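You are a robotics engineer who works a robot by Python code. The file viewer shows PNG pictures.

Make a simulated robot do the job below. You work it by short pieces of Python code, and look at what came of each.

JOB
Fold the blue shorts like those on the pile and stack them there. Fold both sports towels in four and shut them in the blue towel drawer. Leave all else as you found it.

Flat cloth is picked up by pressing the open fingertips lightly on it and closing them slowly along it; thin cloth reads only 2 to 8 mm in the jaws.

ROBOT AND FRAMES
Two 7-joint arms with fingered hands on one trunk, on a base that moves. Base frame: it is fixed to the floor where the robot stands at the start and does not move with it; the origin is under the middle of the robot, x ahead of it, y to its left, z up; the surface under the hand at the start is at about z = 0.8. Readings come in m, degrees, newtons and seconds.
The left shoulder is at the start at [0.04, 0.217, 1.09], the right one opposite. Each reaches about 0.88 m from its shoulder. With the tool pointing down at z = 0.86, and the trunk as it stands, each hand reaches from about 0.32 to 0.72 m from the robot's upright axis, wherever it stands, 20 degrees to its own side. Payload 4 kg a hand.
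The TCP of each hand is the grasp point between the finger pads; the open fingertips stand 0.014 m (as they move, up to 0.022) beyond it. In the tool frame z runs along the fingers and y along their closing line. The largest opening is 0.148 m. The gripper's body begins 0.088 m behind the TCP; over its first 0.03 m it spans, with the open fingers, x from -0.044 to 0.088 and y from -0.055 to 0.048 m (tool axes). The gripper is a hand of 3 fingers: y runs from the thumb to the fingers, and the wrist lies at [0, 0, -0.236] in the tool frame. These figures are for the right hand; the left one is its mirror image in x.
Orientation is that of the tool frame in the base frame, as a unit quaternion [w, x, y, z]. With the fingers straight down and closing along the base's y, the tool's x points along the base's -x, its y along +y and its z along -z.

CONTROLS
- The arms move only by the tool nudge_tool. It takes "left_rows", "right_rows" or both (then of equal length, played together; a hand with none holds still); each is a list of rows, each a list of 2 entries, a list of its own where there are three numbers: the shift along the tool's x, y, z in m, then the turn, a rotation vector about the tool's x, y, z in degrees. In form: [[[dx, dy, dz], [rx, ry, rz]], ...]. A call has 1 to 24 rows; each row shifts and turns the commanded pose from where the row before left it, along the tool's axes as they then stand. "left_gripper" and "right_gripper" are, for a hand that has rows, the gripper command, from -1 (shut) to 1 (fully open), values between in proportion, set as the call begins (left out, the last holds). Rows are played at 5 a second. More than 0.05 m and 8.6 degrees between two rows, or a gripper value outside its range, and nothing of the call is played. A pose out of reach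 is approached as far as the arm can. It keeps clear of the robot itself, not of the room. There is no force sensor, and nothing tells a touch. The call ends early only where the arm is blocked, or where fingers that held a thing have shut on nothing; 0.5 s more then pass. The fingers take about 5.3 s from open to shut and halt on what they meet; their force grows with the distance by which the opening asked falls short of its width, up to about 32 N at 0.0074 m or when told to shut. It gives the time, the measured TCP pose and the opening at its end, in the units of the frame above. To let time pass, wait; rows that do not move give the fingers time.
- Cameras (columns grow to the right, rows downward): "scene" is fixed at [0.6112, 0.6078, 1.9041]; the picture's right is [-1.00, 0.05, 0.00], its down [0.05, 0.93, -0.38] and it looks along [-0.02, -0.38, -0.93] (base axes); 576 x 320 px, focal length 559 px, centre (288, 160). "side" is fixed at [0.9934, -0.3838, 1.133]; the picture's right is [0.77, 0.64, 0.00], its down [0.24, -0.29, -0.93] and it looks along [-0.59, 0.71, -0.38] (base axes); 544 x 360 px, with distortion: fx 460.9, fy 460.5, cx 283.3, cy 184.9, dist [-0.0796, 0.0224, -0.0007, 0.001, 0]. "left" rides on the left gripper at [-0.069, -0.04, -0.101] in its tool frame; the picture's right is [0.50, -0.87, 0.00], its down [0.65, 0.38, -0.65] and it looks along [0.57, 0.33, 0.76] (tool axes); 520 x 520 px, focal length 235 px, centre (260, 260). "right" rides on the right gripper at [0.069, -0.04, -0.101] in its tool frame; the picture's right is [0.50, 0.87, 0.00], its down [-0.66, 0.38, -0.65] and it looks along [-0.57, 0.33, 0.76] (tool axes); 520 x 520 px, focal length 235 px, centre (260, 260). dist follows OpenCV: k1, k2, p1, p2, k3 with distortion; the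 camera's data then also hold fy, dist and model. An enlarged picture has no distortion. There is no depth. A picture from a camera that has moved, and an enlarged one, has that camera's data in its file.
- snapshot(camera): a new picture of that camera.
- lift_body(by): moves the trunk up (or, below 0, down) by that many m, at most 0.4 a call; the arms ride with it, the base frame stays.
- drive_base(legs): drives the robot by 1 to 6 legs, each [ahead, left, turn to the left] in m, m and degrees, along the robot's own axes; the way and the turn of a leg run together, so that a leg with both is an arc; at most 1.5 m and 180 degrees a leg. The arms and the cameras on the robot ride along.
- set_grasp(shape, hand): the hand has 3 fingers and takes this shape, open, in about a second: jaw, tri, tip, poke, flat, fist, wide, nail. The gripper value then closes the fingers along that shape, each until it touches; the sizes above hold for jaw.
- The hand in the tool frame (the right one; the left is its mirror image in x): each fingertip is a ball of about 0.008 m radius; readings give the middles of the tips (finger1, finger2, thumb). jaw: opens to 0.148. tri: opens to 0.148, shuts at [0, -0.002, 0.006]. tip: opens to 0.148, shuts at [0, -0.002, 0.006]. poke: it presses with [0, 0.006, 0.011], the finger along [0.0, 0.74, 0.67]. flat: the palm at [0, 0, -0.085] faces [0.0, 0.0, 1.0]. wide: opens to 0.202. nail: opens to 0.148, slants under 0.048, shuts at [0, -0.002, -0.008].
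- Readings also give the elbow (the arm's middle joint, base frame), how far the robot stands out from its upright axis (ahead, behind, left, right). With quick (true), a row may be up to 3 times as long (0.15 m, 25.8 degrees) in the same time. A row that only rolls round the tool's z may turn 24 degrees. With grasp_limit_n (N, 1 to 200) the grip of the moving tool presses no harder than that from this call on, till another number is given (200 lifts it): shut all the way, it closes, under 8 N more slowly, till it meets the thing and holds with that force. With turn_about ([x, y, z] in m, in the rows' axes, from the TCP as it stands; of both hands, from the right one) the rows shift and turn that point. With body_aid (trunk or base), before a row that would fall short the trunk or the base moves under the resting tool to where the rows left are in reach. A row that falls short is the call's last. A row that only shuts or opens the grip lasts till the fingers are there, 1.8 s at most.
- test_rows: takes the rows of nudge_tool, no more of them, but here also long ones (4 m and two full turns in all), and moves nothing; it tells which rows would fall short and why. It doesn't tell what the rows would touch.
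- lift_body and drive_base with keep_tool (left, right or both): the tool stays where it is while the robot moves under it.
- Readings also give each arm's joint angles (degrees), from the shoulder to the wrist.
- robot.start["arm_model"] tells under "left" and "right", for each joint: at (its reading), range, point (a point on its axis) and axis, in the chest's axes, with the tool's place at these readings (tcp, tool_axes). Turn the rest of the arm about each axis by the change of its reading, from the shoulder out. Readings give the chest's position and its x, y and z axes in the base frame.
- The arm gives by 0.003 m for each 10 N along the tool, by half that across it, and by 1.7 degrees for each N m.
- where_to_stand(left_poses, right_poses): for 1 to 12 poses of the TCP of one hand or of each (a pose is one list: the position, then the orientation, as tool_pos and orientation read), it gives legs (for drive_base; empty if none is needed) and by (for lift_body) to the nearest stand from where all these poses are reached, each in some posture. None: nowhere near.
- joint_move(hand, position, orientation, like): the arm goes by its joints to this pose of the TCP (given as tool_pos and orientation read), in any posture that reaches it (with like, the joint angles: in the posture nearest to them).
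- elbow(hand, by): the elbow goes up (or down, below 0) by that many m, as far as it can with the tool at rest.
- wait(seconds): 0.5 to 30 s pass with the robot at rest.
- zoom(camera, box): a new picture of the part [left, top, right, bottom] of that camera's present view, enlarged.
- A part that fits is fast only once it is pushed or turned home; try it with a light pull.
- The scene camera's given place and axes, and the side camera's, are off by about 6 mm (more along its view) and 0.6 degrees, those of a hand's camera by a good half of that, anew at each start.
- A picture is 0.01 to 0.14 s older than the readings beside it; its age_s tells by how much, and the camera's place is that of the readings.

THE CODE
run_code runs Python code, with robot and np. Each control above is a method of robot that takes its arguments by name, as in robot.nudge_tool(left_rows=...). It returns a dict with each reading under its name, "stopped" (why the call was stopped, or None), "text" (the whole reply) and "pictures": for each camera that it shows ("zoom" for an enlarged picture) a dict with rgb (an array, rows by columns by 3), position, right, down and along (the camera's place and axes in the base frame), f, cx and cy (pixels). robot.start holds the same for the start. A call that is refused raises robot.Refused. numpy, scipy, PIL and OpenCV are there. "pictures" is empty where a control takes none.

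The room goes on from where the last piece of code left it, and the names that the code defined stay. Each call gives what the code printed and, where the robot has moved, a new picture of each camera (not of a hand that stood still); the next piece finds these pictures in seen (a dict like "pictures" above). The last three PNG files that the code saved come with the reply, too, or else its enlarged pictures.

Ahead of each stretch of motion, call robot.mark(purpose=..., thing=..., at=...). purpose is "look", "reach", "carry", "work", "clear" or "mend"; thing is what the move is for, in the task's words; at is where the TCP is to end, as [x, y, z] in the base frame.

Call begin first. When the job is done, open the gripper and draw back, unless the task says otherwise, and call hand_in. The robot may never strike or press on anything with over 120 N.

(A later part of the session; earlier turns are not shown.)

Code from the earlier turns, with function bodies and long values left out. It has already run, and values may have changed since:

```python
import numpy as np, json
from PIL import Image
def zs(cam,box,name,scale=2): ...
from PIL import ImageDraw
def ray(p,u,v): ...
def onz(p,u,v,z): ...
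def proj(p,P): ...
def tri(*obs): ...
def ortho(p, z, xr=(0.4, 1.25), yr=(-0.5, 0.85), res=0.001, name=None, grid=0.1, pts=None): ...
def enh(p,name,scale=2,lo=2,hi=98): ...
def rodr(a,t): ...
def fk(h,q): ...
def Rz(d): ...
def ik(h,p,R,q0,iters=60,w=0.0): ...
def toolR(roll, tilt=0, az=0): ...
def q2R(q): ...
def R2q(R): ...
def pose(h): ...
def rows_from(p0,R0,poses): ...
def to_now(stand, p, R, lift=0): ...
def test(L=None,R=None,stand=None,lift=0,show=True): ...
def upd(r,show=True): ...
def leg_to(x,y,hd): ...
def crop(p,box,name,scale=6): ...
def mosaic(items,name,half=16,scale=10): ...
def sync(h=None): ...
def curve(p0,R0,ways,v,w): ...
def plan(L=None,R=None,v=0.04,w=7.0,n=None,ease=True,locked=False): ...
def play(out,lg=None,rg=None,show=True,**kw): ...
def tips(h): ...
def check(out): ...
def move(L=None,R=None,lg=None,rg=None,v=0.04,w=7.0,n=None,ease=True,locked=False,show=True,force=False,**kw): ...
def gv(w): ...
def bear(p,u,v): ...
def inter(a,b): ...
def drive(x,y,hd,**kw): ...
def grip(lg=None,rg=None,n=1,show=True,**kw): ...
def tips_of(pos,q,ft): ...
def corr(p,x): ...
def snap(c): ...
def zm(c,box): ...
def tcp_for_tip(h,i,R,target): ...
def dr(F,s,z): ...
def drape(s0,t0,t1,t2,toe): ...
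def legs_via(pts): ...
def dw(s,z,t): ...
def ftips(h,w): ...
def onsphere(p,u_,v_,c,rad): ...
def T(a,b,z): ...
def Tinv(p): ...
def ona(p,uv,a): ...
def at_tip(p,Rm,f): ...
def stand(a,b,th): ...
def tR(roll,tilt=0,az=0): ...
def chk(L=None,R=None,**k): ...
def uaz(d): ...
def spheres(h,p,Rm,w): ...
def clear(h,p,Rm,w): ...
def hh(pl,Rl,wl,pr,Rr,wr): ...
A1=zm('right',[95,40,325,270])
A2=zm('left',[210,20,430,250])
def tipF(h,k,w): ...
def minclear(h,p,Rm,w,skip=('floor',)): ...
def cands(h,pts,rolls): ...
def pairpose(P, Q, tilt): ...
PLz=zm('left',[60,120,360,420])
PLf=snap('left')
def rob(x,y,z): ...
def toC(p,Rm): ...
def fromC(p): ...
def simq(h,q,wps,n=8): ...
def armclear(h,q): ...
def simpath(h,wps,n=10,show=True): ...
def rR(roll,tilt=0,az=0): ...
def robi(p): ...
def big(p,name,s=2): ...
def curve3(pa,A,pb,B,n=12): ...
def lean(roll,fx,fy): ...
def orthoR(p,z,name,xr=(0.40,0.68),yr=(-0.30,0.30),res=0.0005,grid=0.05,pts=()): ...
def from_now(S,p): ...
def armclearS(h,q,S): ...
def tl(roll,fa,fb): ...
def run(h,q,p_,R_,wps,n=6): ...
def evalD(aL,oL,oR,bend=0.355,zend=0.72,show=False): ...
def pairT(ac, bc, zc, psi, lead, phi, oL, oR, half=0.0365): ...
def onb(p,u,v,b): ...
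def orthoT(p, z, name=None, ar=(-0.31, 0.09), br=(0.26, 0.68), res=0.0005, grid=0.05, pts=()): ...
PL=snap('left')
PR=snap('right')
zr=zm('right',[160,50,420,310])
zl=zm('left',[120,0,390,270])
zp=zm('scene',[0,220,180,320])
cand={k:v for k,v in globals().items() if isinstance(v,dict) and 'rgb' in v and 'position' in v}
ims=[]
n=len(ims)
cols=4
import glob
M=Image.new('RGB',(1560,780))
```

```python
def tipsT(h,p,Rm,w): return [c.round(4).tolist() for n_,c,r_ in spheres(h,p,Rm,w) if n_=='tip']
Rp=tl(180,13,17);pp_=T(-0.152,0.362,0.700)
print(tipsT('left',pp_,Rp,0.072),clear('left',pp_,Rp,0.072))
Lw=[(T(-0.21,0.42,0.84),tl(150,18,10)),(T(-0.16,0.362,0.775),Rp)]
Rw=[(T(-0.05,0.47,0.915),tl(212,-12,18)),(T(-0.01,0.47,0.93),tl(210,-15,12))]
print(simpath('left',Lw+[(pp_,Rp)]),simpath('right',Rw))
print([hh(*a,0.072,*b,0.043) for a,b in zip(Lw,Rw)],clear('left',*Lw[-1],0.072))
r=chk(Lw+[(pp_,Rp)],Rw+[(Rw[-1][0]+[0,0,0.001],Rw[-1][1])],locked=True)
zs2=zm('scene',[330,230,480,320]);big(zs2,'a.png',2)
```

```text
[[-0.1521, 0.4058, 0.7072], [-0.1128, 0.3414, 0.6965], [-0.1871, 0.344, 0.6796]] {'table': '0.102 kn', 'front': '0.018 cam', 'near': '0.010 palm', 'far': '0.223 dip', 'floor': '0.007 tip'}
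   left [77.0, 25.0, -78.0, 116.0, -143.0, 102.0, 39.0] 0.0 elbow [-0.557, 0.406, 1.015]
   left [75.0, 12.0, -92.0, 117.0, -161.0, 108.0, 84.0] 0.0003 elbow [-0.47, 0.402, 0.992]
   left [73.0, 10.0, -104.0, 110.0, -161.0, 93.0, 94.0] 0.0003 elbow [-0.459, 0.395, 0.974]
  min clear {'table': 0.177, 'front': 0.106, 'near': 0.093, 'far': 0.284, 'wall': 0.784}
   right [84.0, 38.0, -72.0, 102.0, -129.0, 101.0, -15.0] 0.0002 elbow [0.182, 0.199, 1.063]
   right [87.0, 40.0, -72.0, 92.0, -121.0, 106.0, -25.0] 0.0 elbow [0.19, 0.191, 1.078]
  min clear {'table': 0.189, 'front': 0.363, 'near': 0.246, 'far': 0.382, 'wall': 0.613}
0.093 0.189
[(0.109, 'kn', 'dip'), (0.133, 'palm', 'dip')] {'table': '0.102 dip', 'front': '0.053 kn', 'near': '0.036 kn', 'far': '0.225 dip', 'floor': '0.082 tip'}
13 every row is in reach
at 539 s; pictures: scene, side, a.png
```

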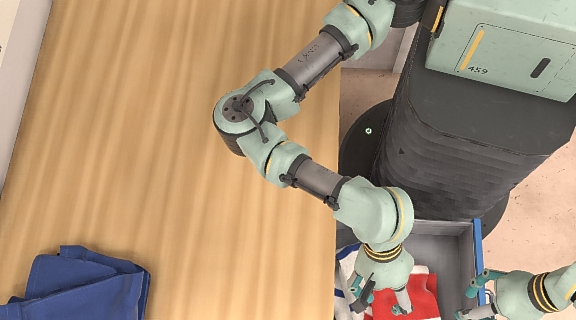

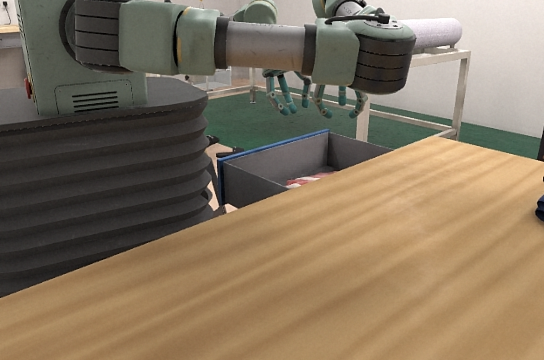

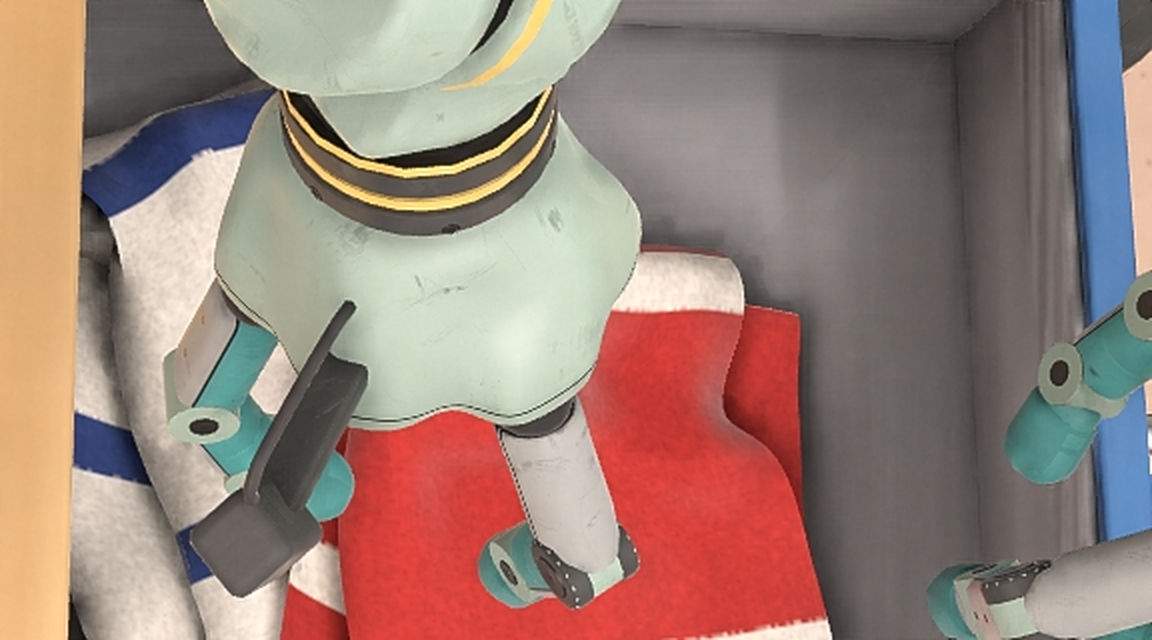

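```python
Rp=tl(180,13,10)
Lw=[(T(-0.21,0.42,0.84),tl(150,18,6)),(T(-0.158,0.366,0.772),Rp)]
assert simpath('left',Lw+[(T(-0.152,0.366,0.70),Rp)])>0.05
robot.mark(purpose='mend',thing='red sports towel (lift it off the white one, whose end is rolled under)',at=T(-0.152,0.366,0.70).tolist())
move(Lw,Rw,locked=True,v=0.025,w=7,lg=gv(0.072))
ps=snap('scene');PL=snap('left');PR=snap('right')
zl=zm('left',[110,60,410,360]);big(zl,'a.png',2)
u=proj(PR,T(-0.14,0.38,0.70));zr=zm('right',[int(u[0]-70),int(u[1]-70),int(u[0]+70),int(u[1]+70)]);big(zr,'b.png',2)
zs2=zm('scene',[330,230,480,320]);big(zs2,'c.png',2)
```

```text
left [77.0, 25.0, -77.0, 113.0, -138.0, 101.0, 37.0] 0.0 elbow [-0.558, 0.405, 1.015]
   left [69.0, 13.0, -82.0, 112.0, -158.0, 111.0, 72.0] 0.0 elbow [-0.479, 0.392, 0.959]
   left [63.0, 12.0, -88.0, 106.0, -161.0, 101.0, 75.0] 0.0003 elbow [-0.479, 0.376, 0.922]
  min clear {'table': 0.181, 'front': 0.107, 'near': 0.105, 'far': 0.273, 'wall': 0.772}
stopped None t 542.2 base [0.1658, -0.0105, 70.7] chest z 1.0872
  left [0.3555, 0.3799, 0.772] z [ 0.24  0.15 -0.96] w 0.0713 q [74.7, 12.9, -89.3, 113.0, -151.4, 102.7, 80.9] elb [0.039, 0.449, 0.993]
  right [0.5131, 0.4677, 0.93] z [-0.23  0.24 -0.94] w 0.0432 q [86.6, 40.9, -71.9, 93.4, -121.1, 105.1, -24.4] elb [0.684, 0.166, 1.08]
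  err left [ 1.  -0.4  0. ] deg 0.1 tips [[0.3182, 0.3637, 0.7538], [0.3915, 0.3548, 0.771], [0.3605, 0.4239, 0.7737]]
  err right [ 0.7 -0.8  0. ] deg 0.4 tips [[0.5395, 0.4679, 0.9172], [0.4943, 0.4447, 0.923], [0.5005, 0.4948, 0.9325]]
at 542 s; pictures: scene, right, left, side, a.png, b.png, c.png
```

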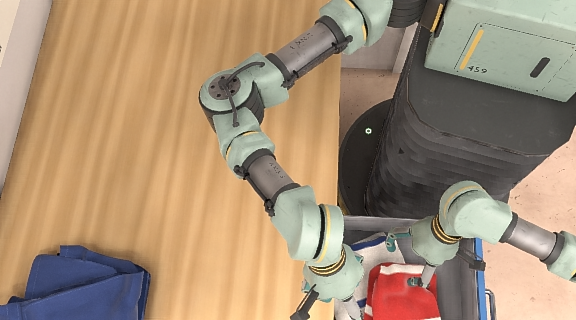

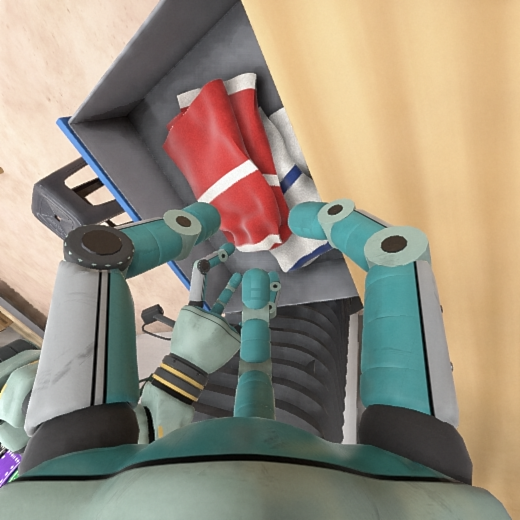

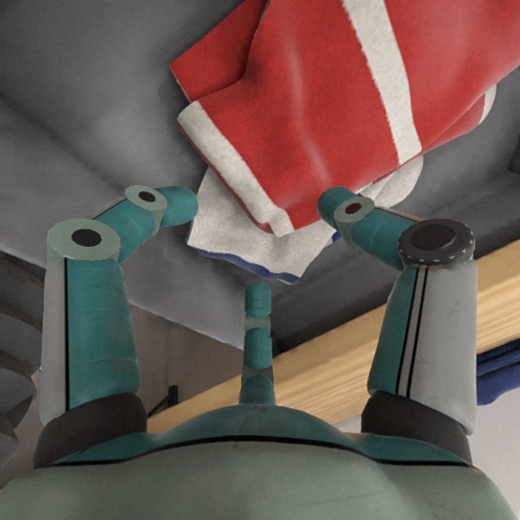

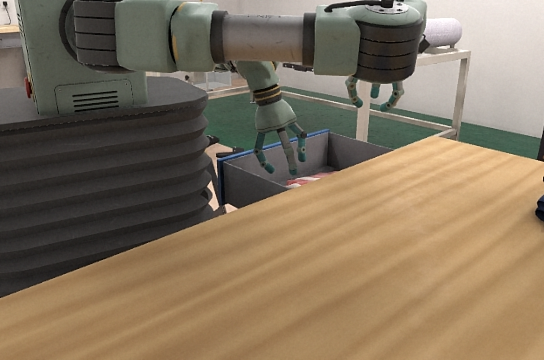

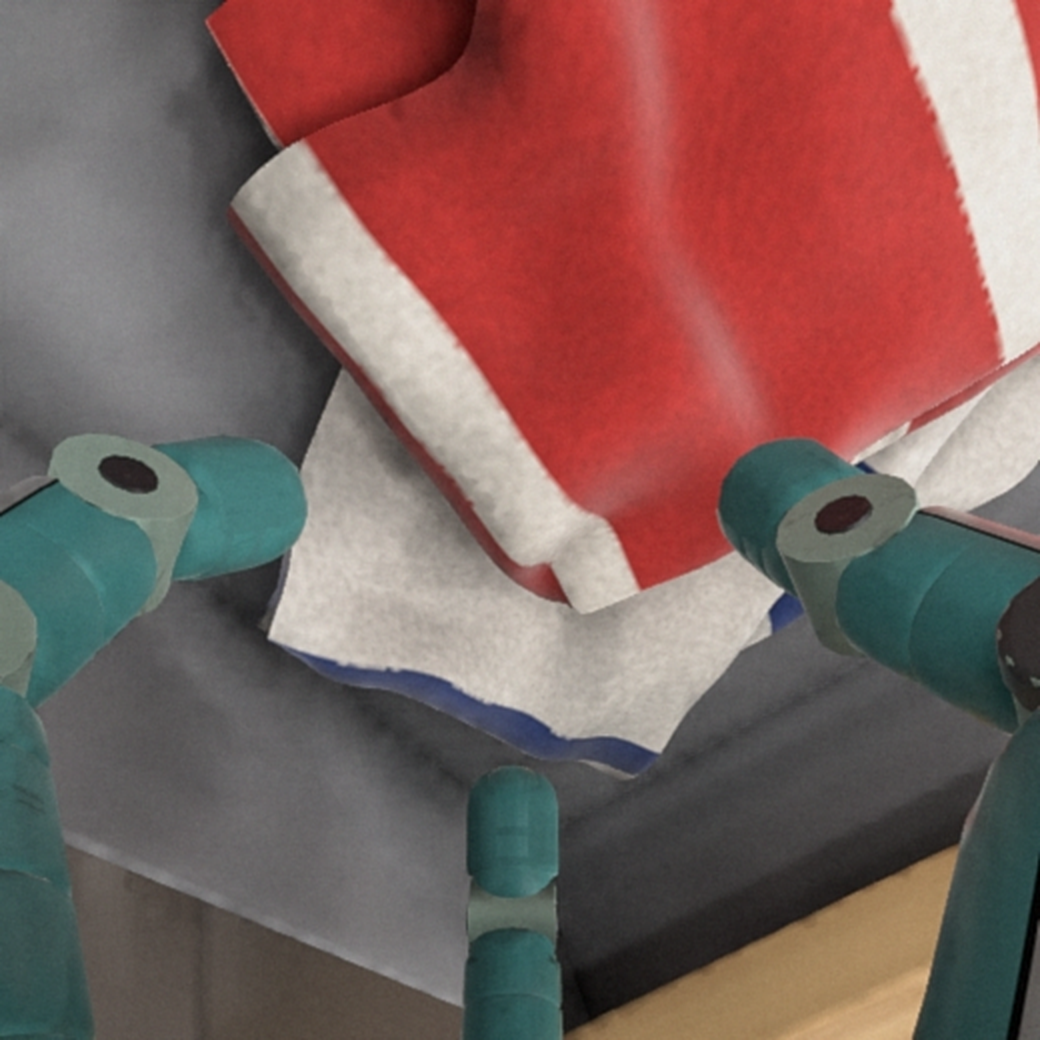

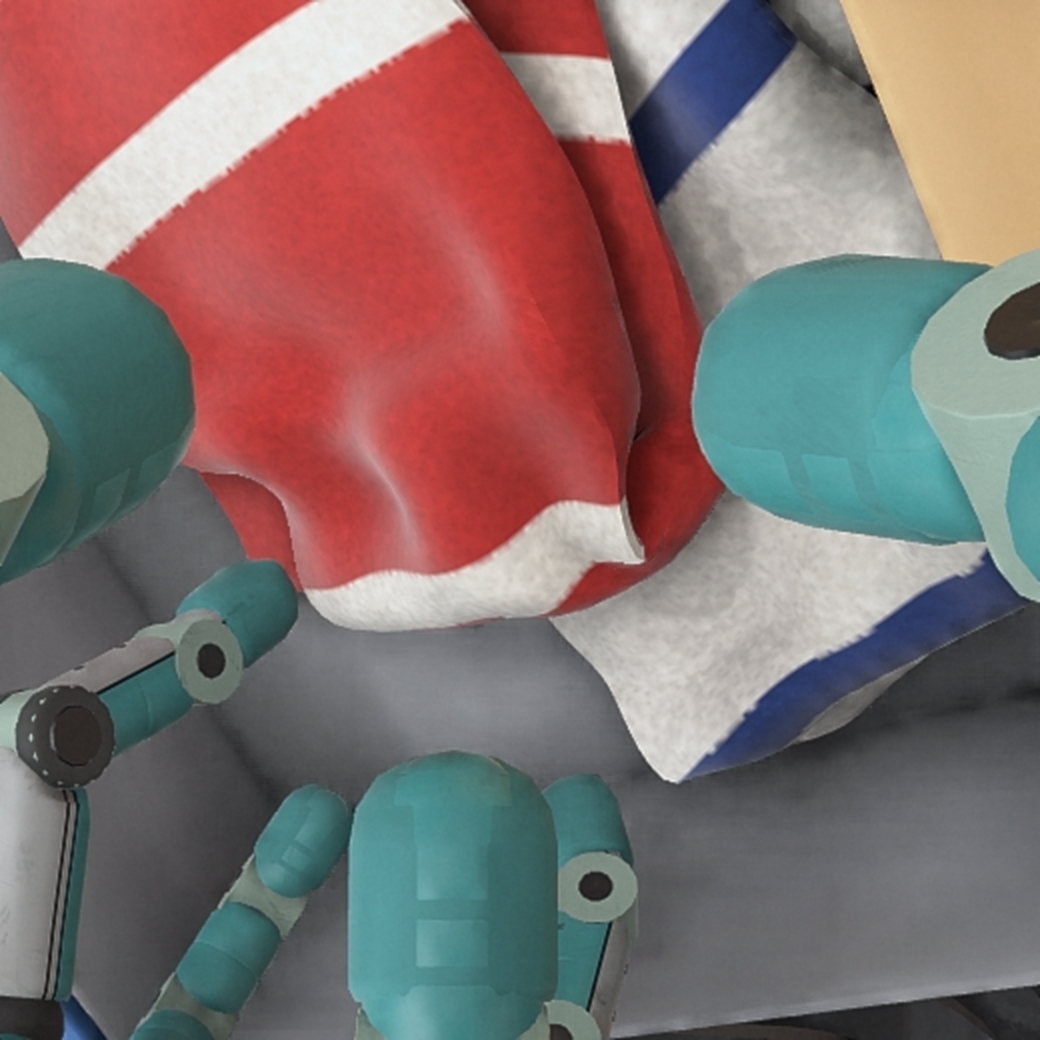

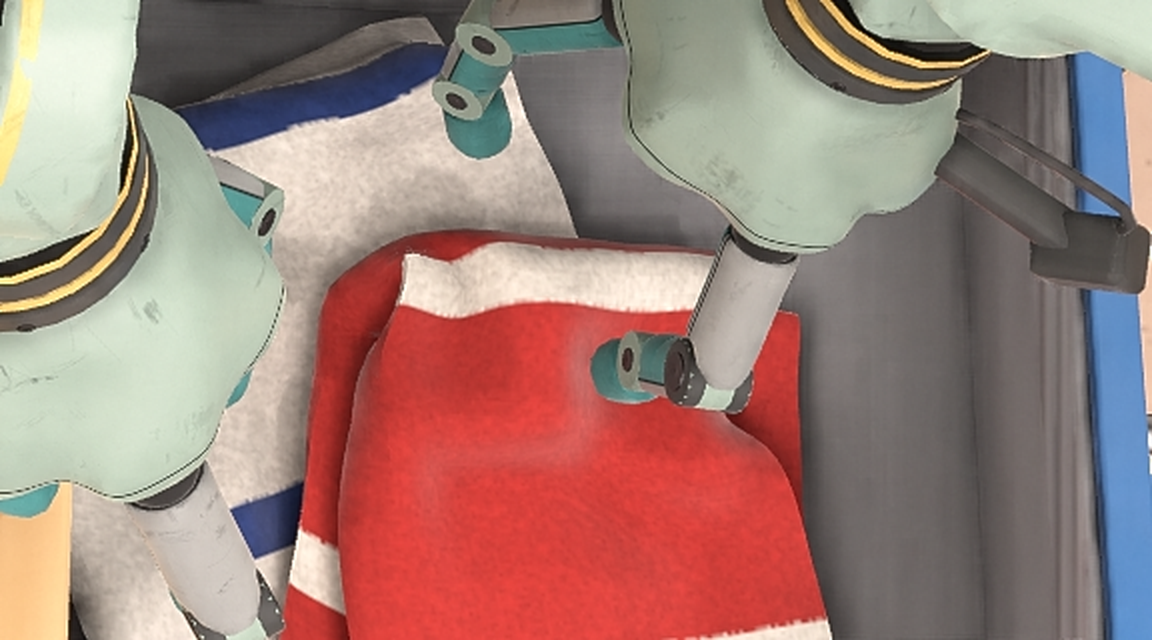

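```python
for nme,obs in [('band +a near',[(zl,583/2,613/2),(zr,643/2,561/2),(zs2,405/2,255/2)]),('band +a far',[(zl,640/2,590/2),(zr,624/2,502/2),(zs2,397/2,305/2)]),('band -a far',[(zl,303/2,141/2),(zr,303/2,590/2)]),('inner corner',[(zl,207/2,20/2),(zs2,799/2,313/2)]),('wt corner',[(zl,270/2,640/2),(zr,676/2,782/2)]),('band mid far',[(zl,465/2,350/2),(zr,440/2,573/2),(zs2,590/2,305/2)])]:
    X,r_=tri(*obs);print(nme,Tinv(X).round(3),np.round(r_,4))
def curveT(pa,A,pb,B,n=8):
    A=np.array(A,float)/2;B=np.array(B,float)/2
    def dens(P,m=200):
        d=np.r_[0,np.cumsum(np.linalg.norm(np.diff(P,axis=0),axis=1))];s=np.linspace(0,d[-1],m)
        return np.c_[np.interp(s,d,P[:,0]),np.interp(s,d,P[:,1])]
    Bd=dens(B)
    for a in dens(A,n):
        best=min(((tri((pa,*a),(pb,*b))) for b in Bd),key=lambda t:t[1][0])
        print('  ',Tinv(best[0]).round(3),round(best[1][0],4))
print('white -a edge');curveT(zs2,[(512,72),(530,130),(555,180),(576,234)],zl,[(270,640),(285,570),(300,470),(340,372),(370,300)],5)
print('band far edge');curveT(zs2,[(397,305),(460,316),(520,303),(590,305),(690,312)],zl,[(640,590),(608,522),(570,500),(520,430),(465,350),(380,245),(303,141)],7)
print('band near edge');curveT(zs2,[(405,255),(450,263),(490,243),(590,249),(712,254)],zl,[(583,613),(550,565),(515,562),(470,500),(380,390),(300,290),(232,207)],7)
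```

```text
band +a near [-0.104  0.371  0.72 ] [0.0013 0.0021 0.003 ]
band +a far [-0.102  0.385  0.721] [0.0011 0.0019 0.0027]
band -a far [-0.211  0.378  0.694] [0.0003 0.0003]
inner corner [-0.228  0.372  0.678] [0.0021 0.0021]
wt corner [-0.136  0.302  0.702] [0.0003 0.0003]
band mid far [-0.164  0.377  0.701] [0.0049 0.0035 0.0044]
white -a edge
   [-0.138  0.306  0.699] 0.0
   [-0.143  0.316  0.688] 0.0001
   [-0.15   0.325  0.678] 0.0001
   [-0.157  0.336  0.673] 0.0
   [-0.162  0.348  0.669] 0.0001
band far edge
   [-0.1    0.385  0.719] 0.0014
   [-0.113  0.387  0.727] 0.0
   [-0.125  0.387  0.74 ] 0.0
   [-0.137  0.387  0.752] 0.0
   [-0.15   0.388  0.758] 0.0
   [-0.168  0.384  0.737] 0.0
   [-0.183  0.383  0.733] 0.0
band near edge
   [-0.108  0.359  0.677] 0.0
   [-0.126  0.357  0.664] 0.0
   [-0.131  0.365  0.721] 0.0013
   [-0.144  0.368  0.736] 0.0009
   [-0.156  0.371  0.751] 0.0006
   [-0.168  0.373  0.765] 0.0004
   [-0.18   0.376  0.779] 0.0001
at 542 s; pictures: none, as the robot has not moved
```

```python
Rp=tl(180,14,12);p0=T(-0.153,0.362,0.6968);p1=T(-0.153,0.386,0.701)
print(tipsT('left',p0,Rp,0.0713),tipsT('left',p1,Rp,0.02),clear('left',p0,Rp,0.0713))
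assert minclear('left',p0,Rp,0.0713)>0.008 and simpath('left',[(p0,Rp),(p1,Rp)])>0.05
move(L=[(T(-0.153,0.358,0.725),Rp),(p0,Rp)],v=0.014)
zl=zm('left',[110,60,410,360]);big(zl,'a.png',2)
zs2=zm('scene',[330,230,480,320]);big(zs2,'c.png',2)
```

```text
[[-0.1527, 0.4059, 0.7001], [-0.1143, 0.3409, 0.6957], [-0.1877, 0.3428, 0.6775]] [[-0.152, 0.4048, 0.699], [-0.1362, 0.378, 0.6972], [-0.1665, 0.3788, 0.6897]] {'table': '0.104 kn', 'front': '0.012 cam', 'near': '0.017 palm', 'far': '0.221 dip', 'floor': '0.005 tip'}
   left [66.0, 13.0, -94.0, 108.0, -160.0, 96.0, 83.0] 0.0002 elbow [-0.479, 0.383, 0.94]
   left [67.0, 13.0, -93.0, 105.0, -157.0, 93.0, 80.0] 0.0001 elbow [-0.484, 0.386, 0.945]
  min clear {'table': 0.182, 'front': 0.105, 'near': 0.097, 'far': 0.273, 'wall': 0.777}
stopped None t 544.7 base [0.1658, -0.0105, 70.7] chest z 1.0869
  left [0.3589, 0.3759, 0.6972] z [ 0.26  0.17 -0.95] w 0.0709 q [70.9, 11.9, -99.3, 108.8, -155.8, 90.8, 88.9] elb [0.041, 0.44, 0.964]
  right [0.5131, 0.4677, 0.9299] z [-0.23  0.24 -0.94] w 0.0432 q [86.6, 40.9, -71.9, 93.4, -121.1, 105.1, -24.4] elb [0.684, 0.166, 1.08]
  err left [-0.1  0.1  0.4] deg 0.3 tips [[0.322, 0.36, 0.6778], [0.3951, 0.3509, 0.6962], [0.3637, 0.4199, 0.7002]]
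at 545 s; pictures: scene, left, side, a.png, c.png
```

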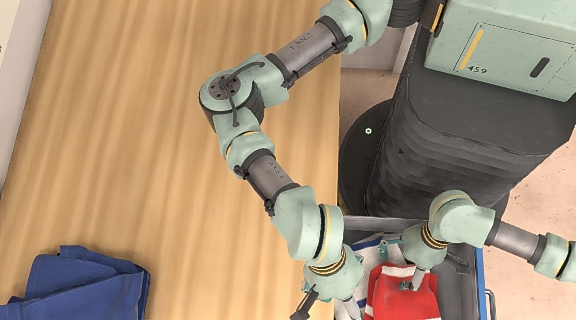

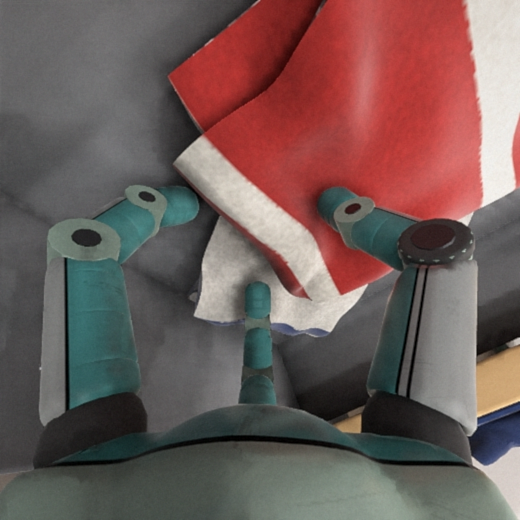

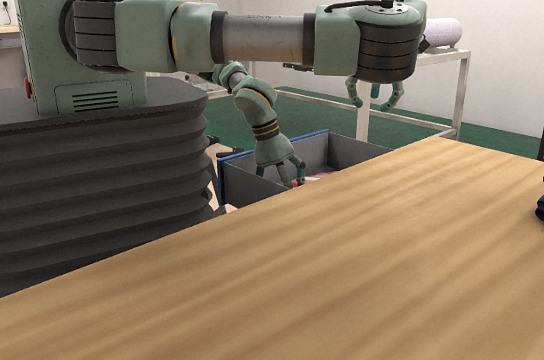

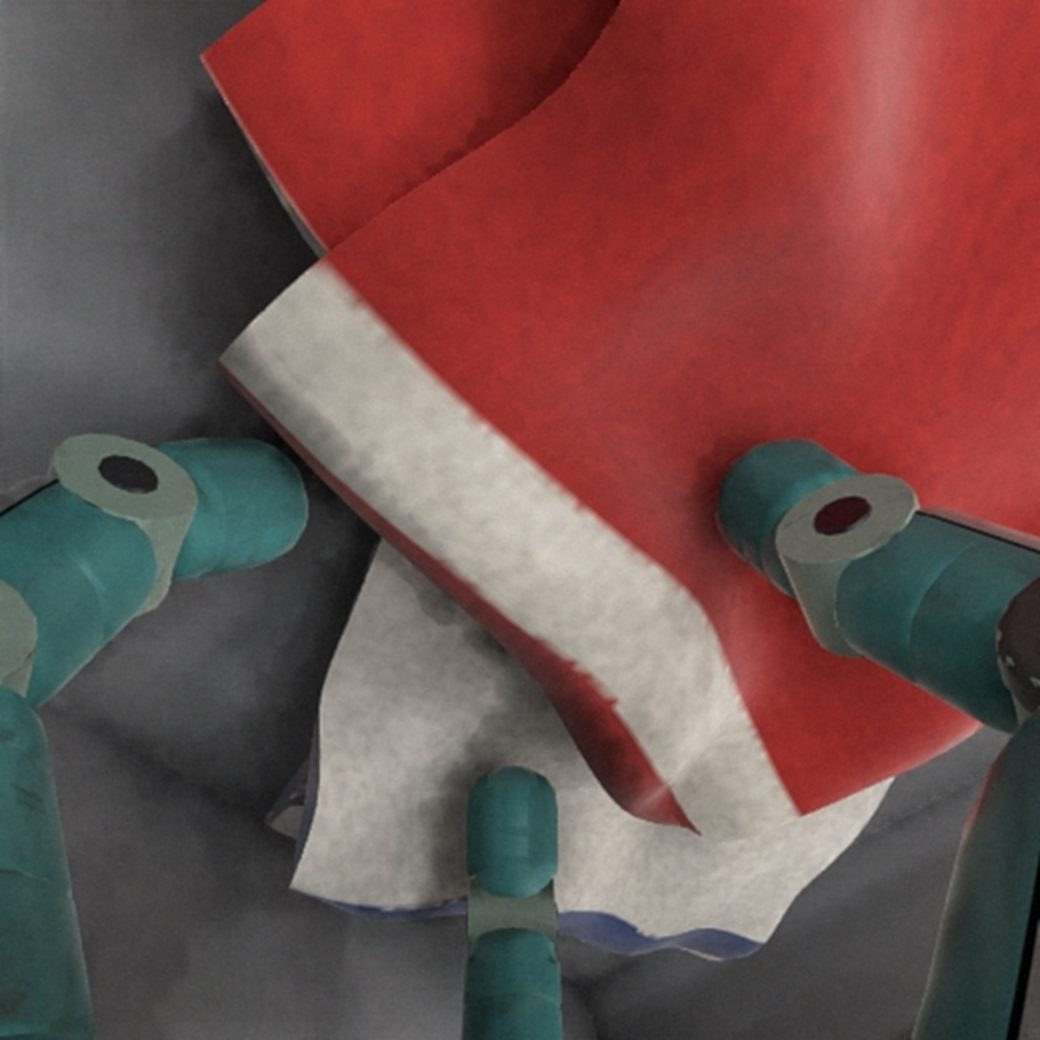

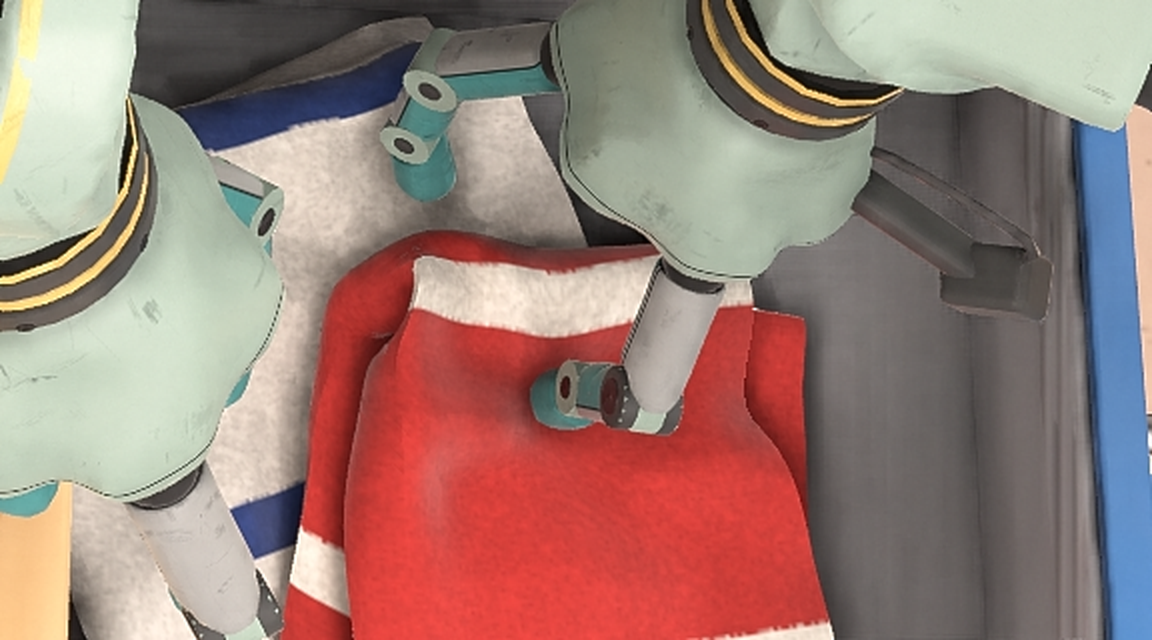

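```python
p1=T(-0.153,0.388,0.7005)
move(L=[(p1,Rp)],n=11,ease=False,lg=-0.97,grasp_limit_n=20,show=False)
grip(lg=-0.97,n=1)
zl=zm('left',[130,100,390,360]);big(zl,'a.png',2)
zs2=zm('scene',[330,230,480,320]);big(zs2,'c.png',2)
u=proj(snap('right'),T(-0.14,0.38,0.70));zr=zm('right',[int(u[0]-70),int(u[1]-70),int(u[0]+70),int(u[1]+70)]);big(zr,'b.png',2)
print([Tinv(t).round(3).tolist() for t in tips('left')])
```

```text
stopped None t 547.9 base [0.1658, -0.0104, 70.7] chest z 1.0869
  left [0.3615, 0.4029, 0.7003] z [ 0.26  0.17 -0.95] w 0.014 q [71.5, 13.0, -97.8, 105.0, -152.7, 88.3, 84.9] elb [0.035, 0.442, 0.969]
  right [0.513, 0.4678, 0.93] z [-0.23  0.24 -0.94] w 0.0432 q [86.6, 40.9, -71.9, 93.4, -121.1, 105.1, -24.4] elb [0.684, 0.166, 1.08]
  tips left [[-0.0085, 0.0054, 0.0058], [0.0132, 0.0059, 0.0051], [0.0003, -0.0177, 0.0063]] err [-0.2  1.2 -0.2]
[[-0.16, 0.385, 0.692], [-0.139, 0.384, 0.697], [-0.152, 0.408, 0.698]]
at 548 s; pictures: scene, left, side, a.png, c.png, b.png
```

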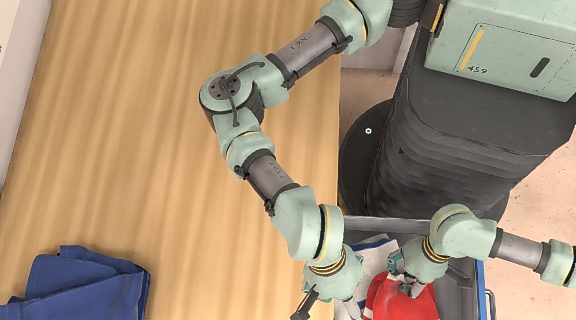

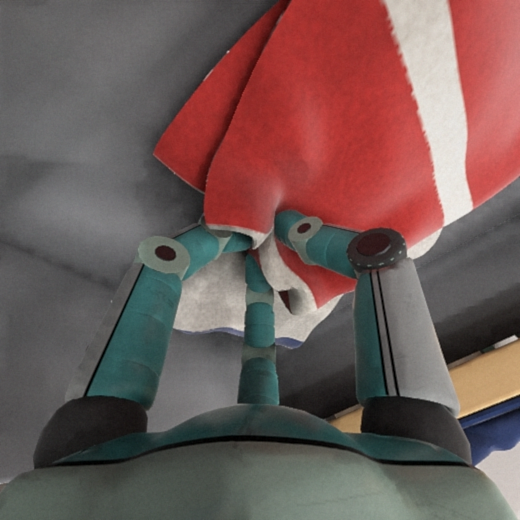

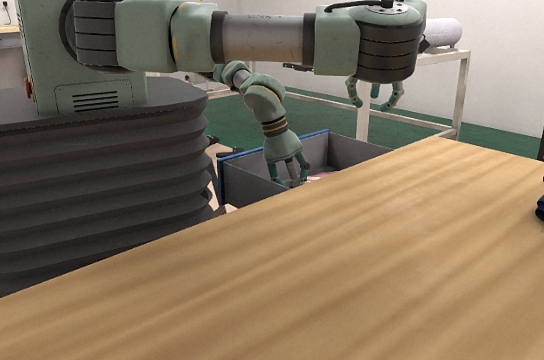

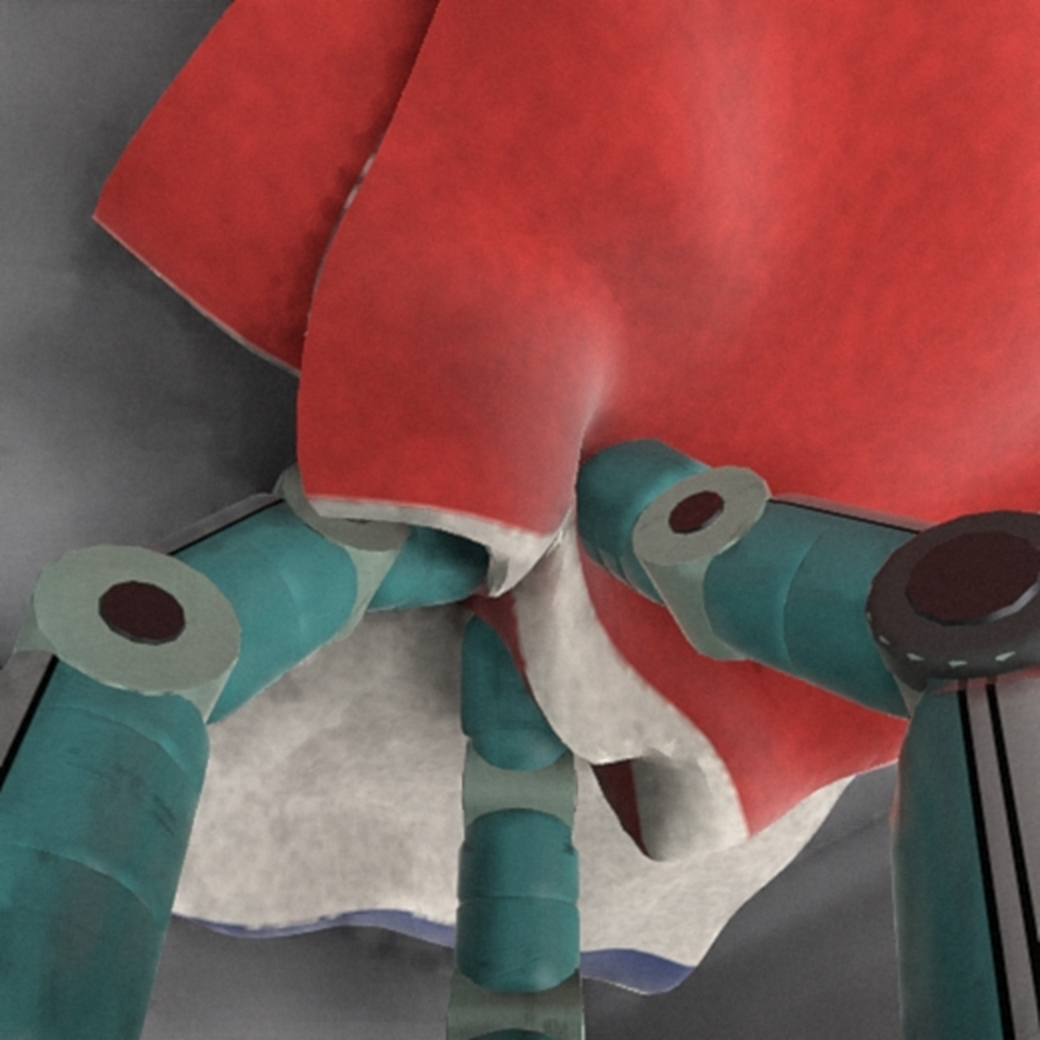

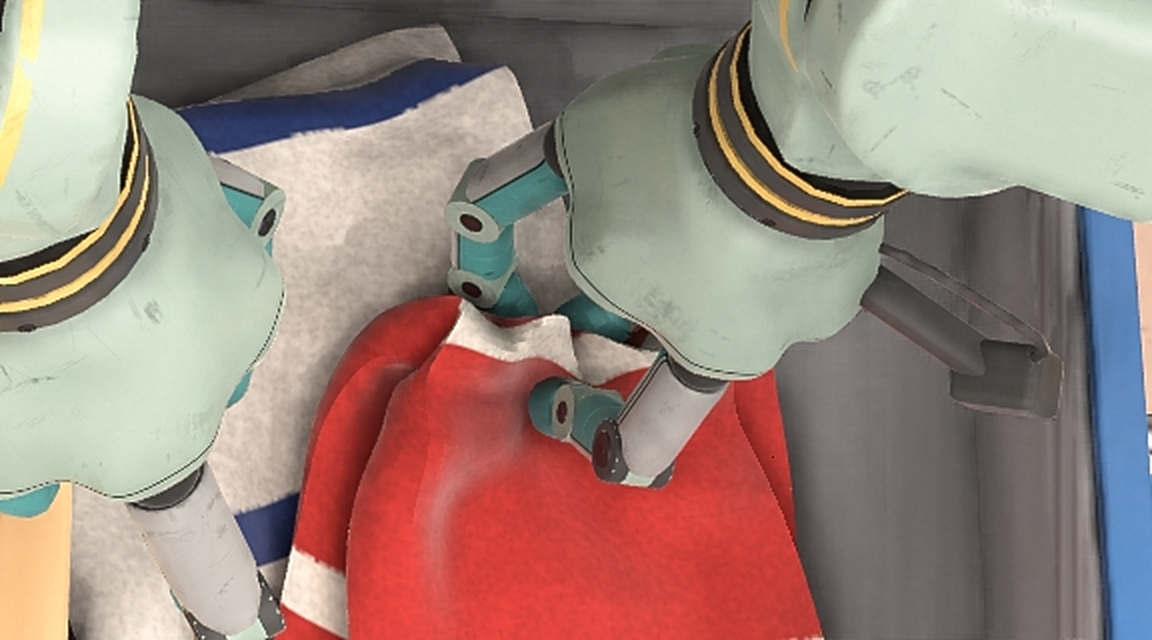

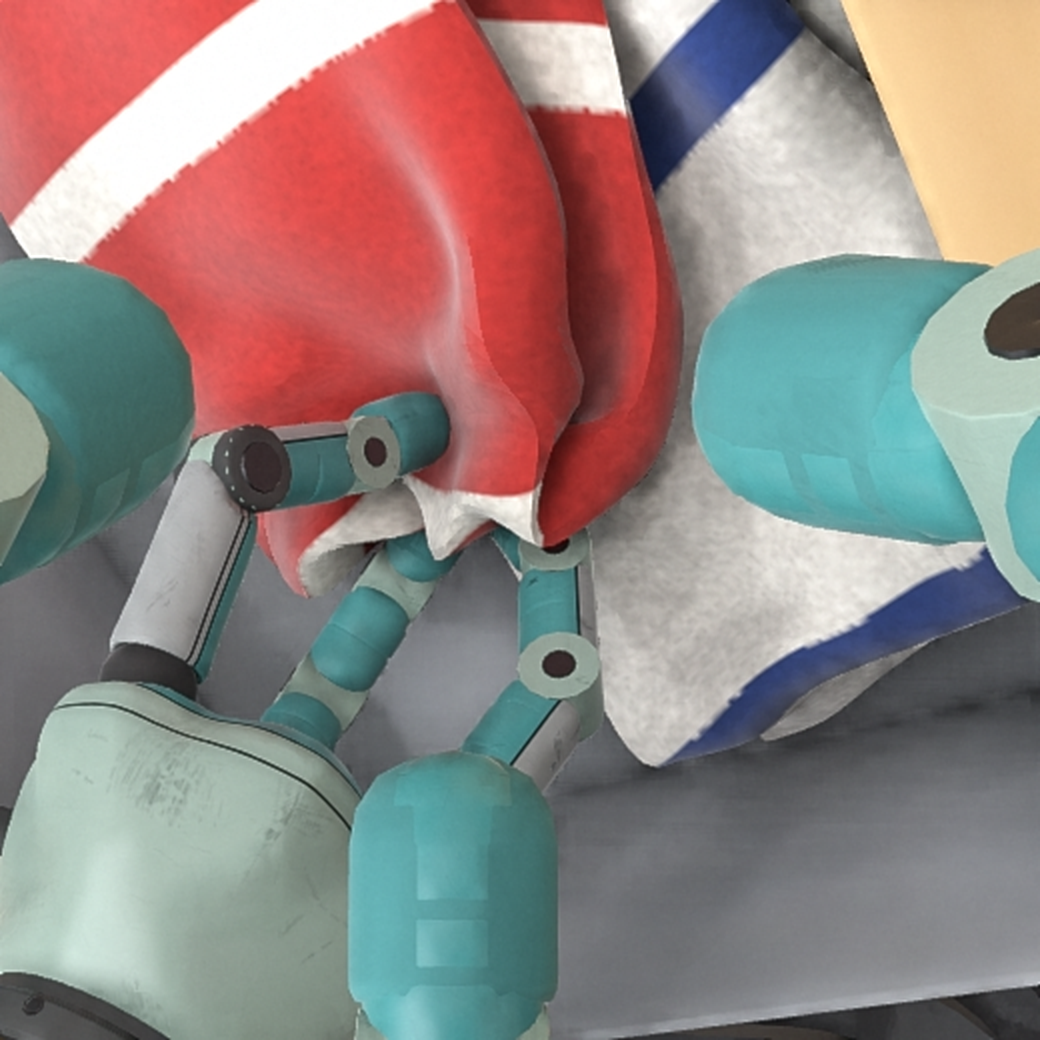

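```python
Lw=[(T(-0.154,0.395,0.735),tl(180,14,10)),(T(-0.157,0.42,0.79),tl(180,14,6))]
assert simpath('left',Lw,show=False)>0.05
move(L=Lw,v=0.014)
zl=zm('left',[60,20,460,420]);big(zl,'a.png',2)
zr=zm('right',[130,50,370,290]);big(zr,'b.png',2)
zd=zm('side',[240,110,380,200]);big(zd,'c.png',2)
```

```text
stopped None t 550.0 base [0.1658, -0.0105, 70.7] chest z 1.0869
  left [0.3614, 0.4344, 0.7898] z [ 0.25  0.08 -0.97] w 0.014 q [80.2, 15.5, -89.6, 102.2, -135.7, 91.9, 73.6] elb [0.024, 0.459, 1.026]
  right [0.5131, 0.4677, 0.9299] z [-0.23  0.24 -0.94] w 0.0432 q [86.6, 41.0, -71.9, 93.5, -121.1, 105.2, -24.4] elb [0.684, 0.166, 1.08]
  err left [ 0.4  0.5 -0.2] deg 0.2 tips [[0.3542, 0.4304, 0.7816], [0.3749, 0.4275, 0.7875], [0.3648, 0.4524, 0.7856]]
at 550 s; pictures: scene, left, side, a.png, b.png, c.png
```

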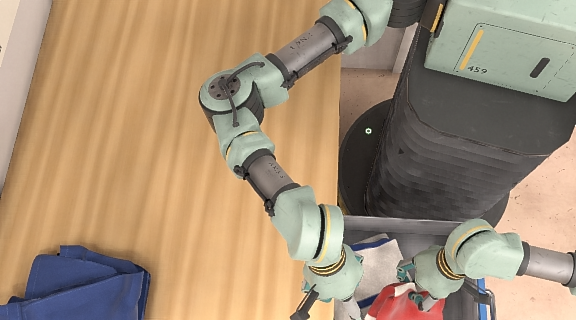

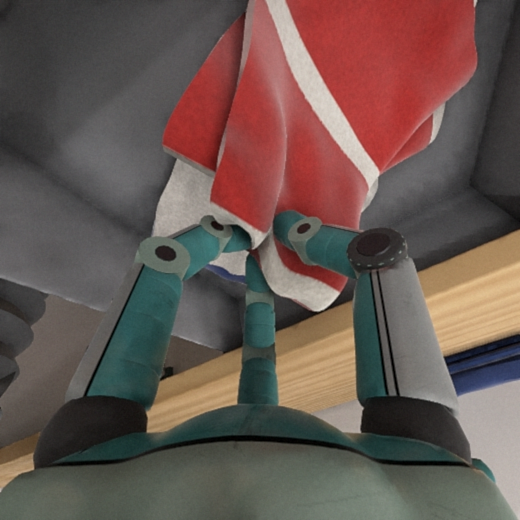

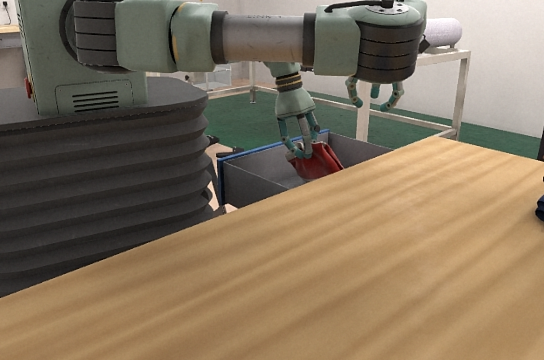

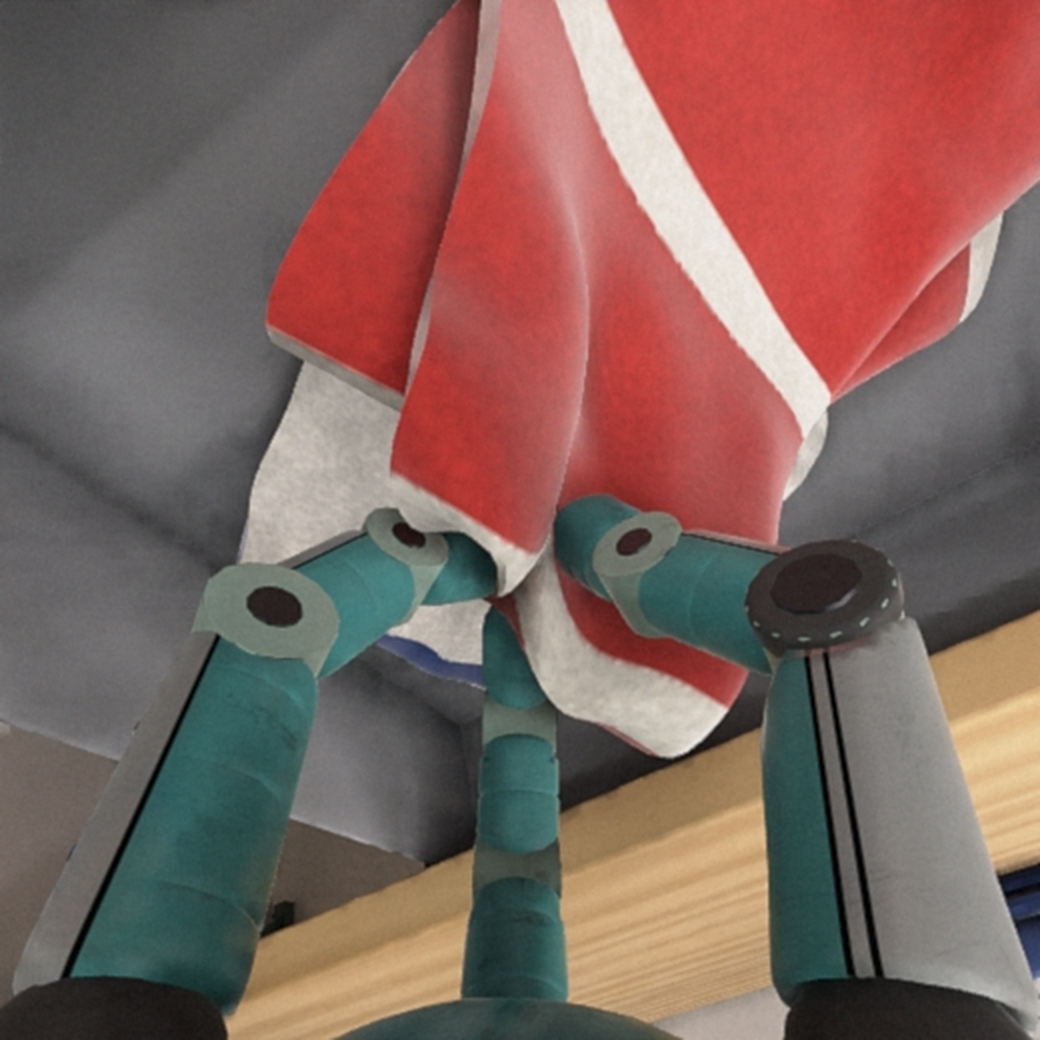

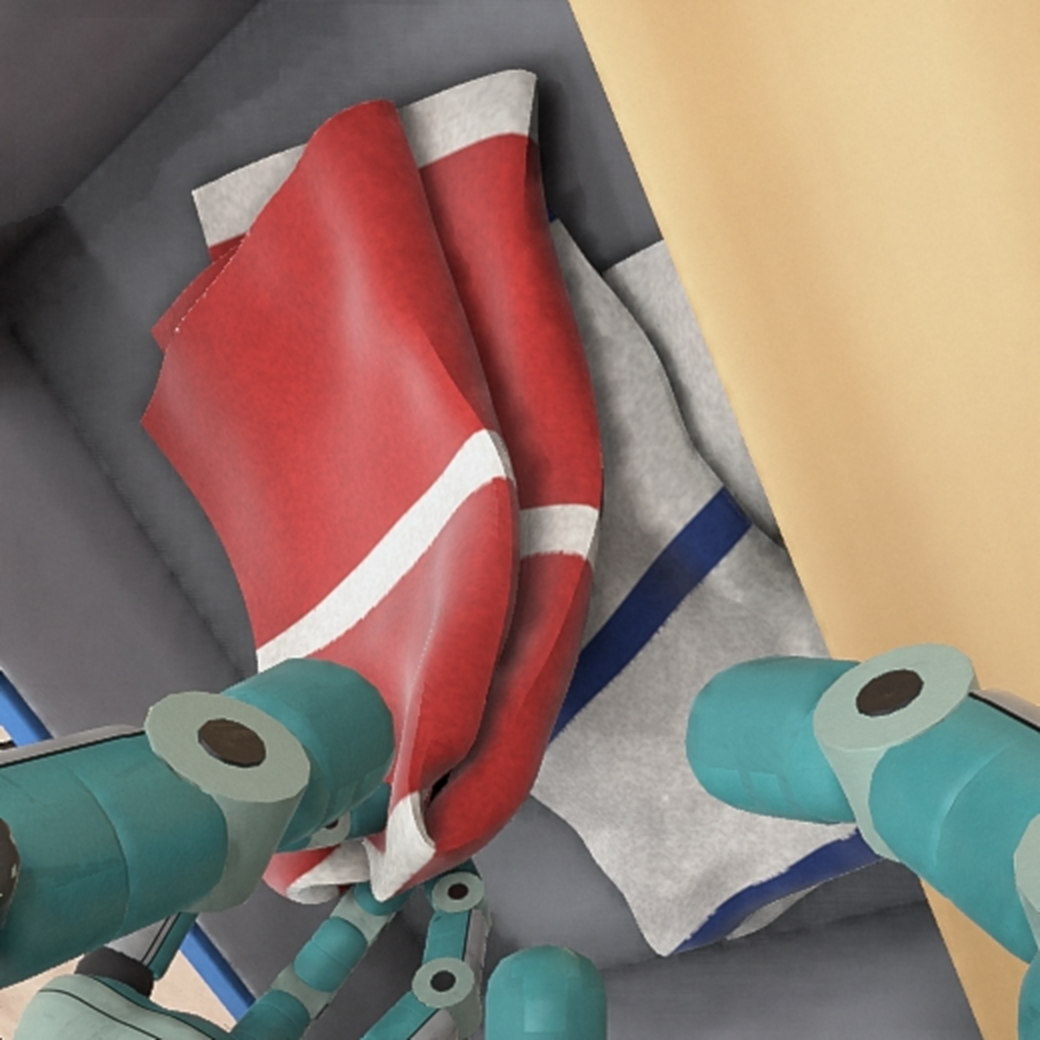

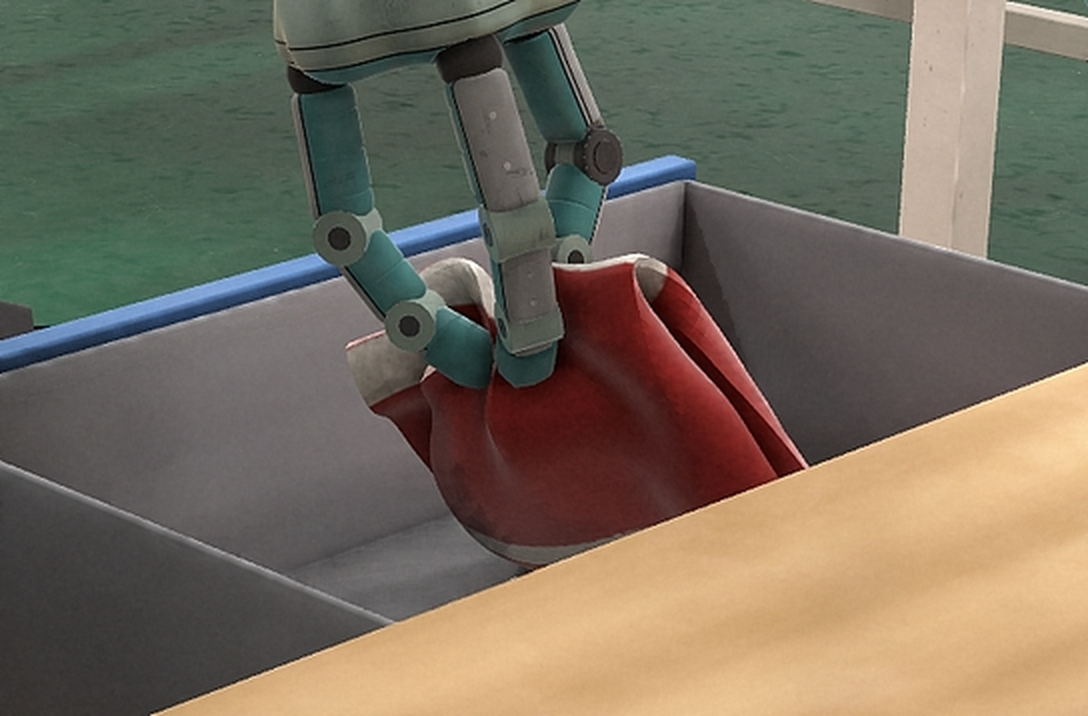

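```python
Lw=[(T(-0.16,0.475,0.875),tl(180,14,6)),(T(-0.168,0.515,0.965),tl(180,14,8)),(T(-0.215,0.49,1.08),tl(180,12,8))]
assert simpath('left',Lw)>0.05
move(L=Lw,v=0.022)
zl=zm('left',[60,20,460,420]);big(zl,'a.png',2)
PR=snap('right');big(PR,'b.png',2)
zd=zm('side',[230,0,400,160]);big(zd,'c.png',2)
```

```text
left [89.0, 16.0, -86.0, 92.0, -125.0, 95.0, 61.0] 0.0 elbow [-0.493, 0.416, 1.084]
   left [99.0, 15.0, -84.0, 82.0, -120.0, 101.0, 50.0] 0.0 elbow [-0.491, 0.411, 1.145]
   left [112.0, 19.0, -83.0, 84.0, -113.0, 113.0, 43.0] 0.0 elbow [-0.521, 0.39, 1.224]
  min clear {'table': 0.252, 'front': 0.202, 'near': 0.226, 'far': 0.298, 'wall': 0.78}
stopped None t 553.5 base [0.1658, -0.0105, 70.7] chest z 1.0869
  left [0.3107, 0.5105, 1.0791] z [ 0.22  0.11 -0.97] w 0.014 q [112.7, 19.3, -83.9, 83.9, -112.4, 112.5, 44.1] elb [-0.008, 0.44, 1.228]
  right [0.5128, 0.4676, 0.9301] z [-0.23  0.24 -0.94] w 0.0432 q [86.6, 40.9, -71.9, 93.5, -121.1, 105.1, -24.4] elb [0.684, 0.166, 1.08]
  err left [ 0.2  1.  -0.9] deg 0.3 tips [[0.3032, 0.5068, 1.071], [0.3241, 0.5038, 1.0761], [0.3139, 0.5286, 1.0754]]
at 555 s; pictures: scene, left, side, a.png, b.png, c.png
```

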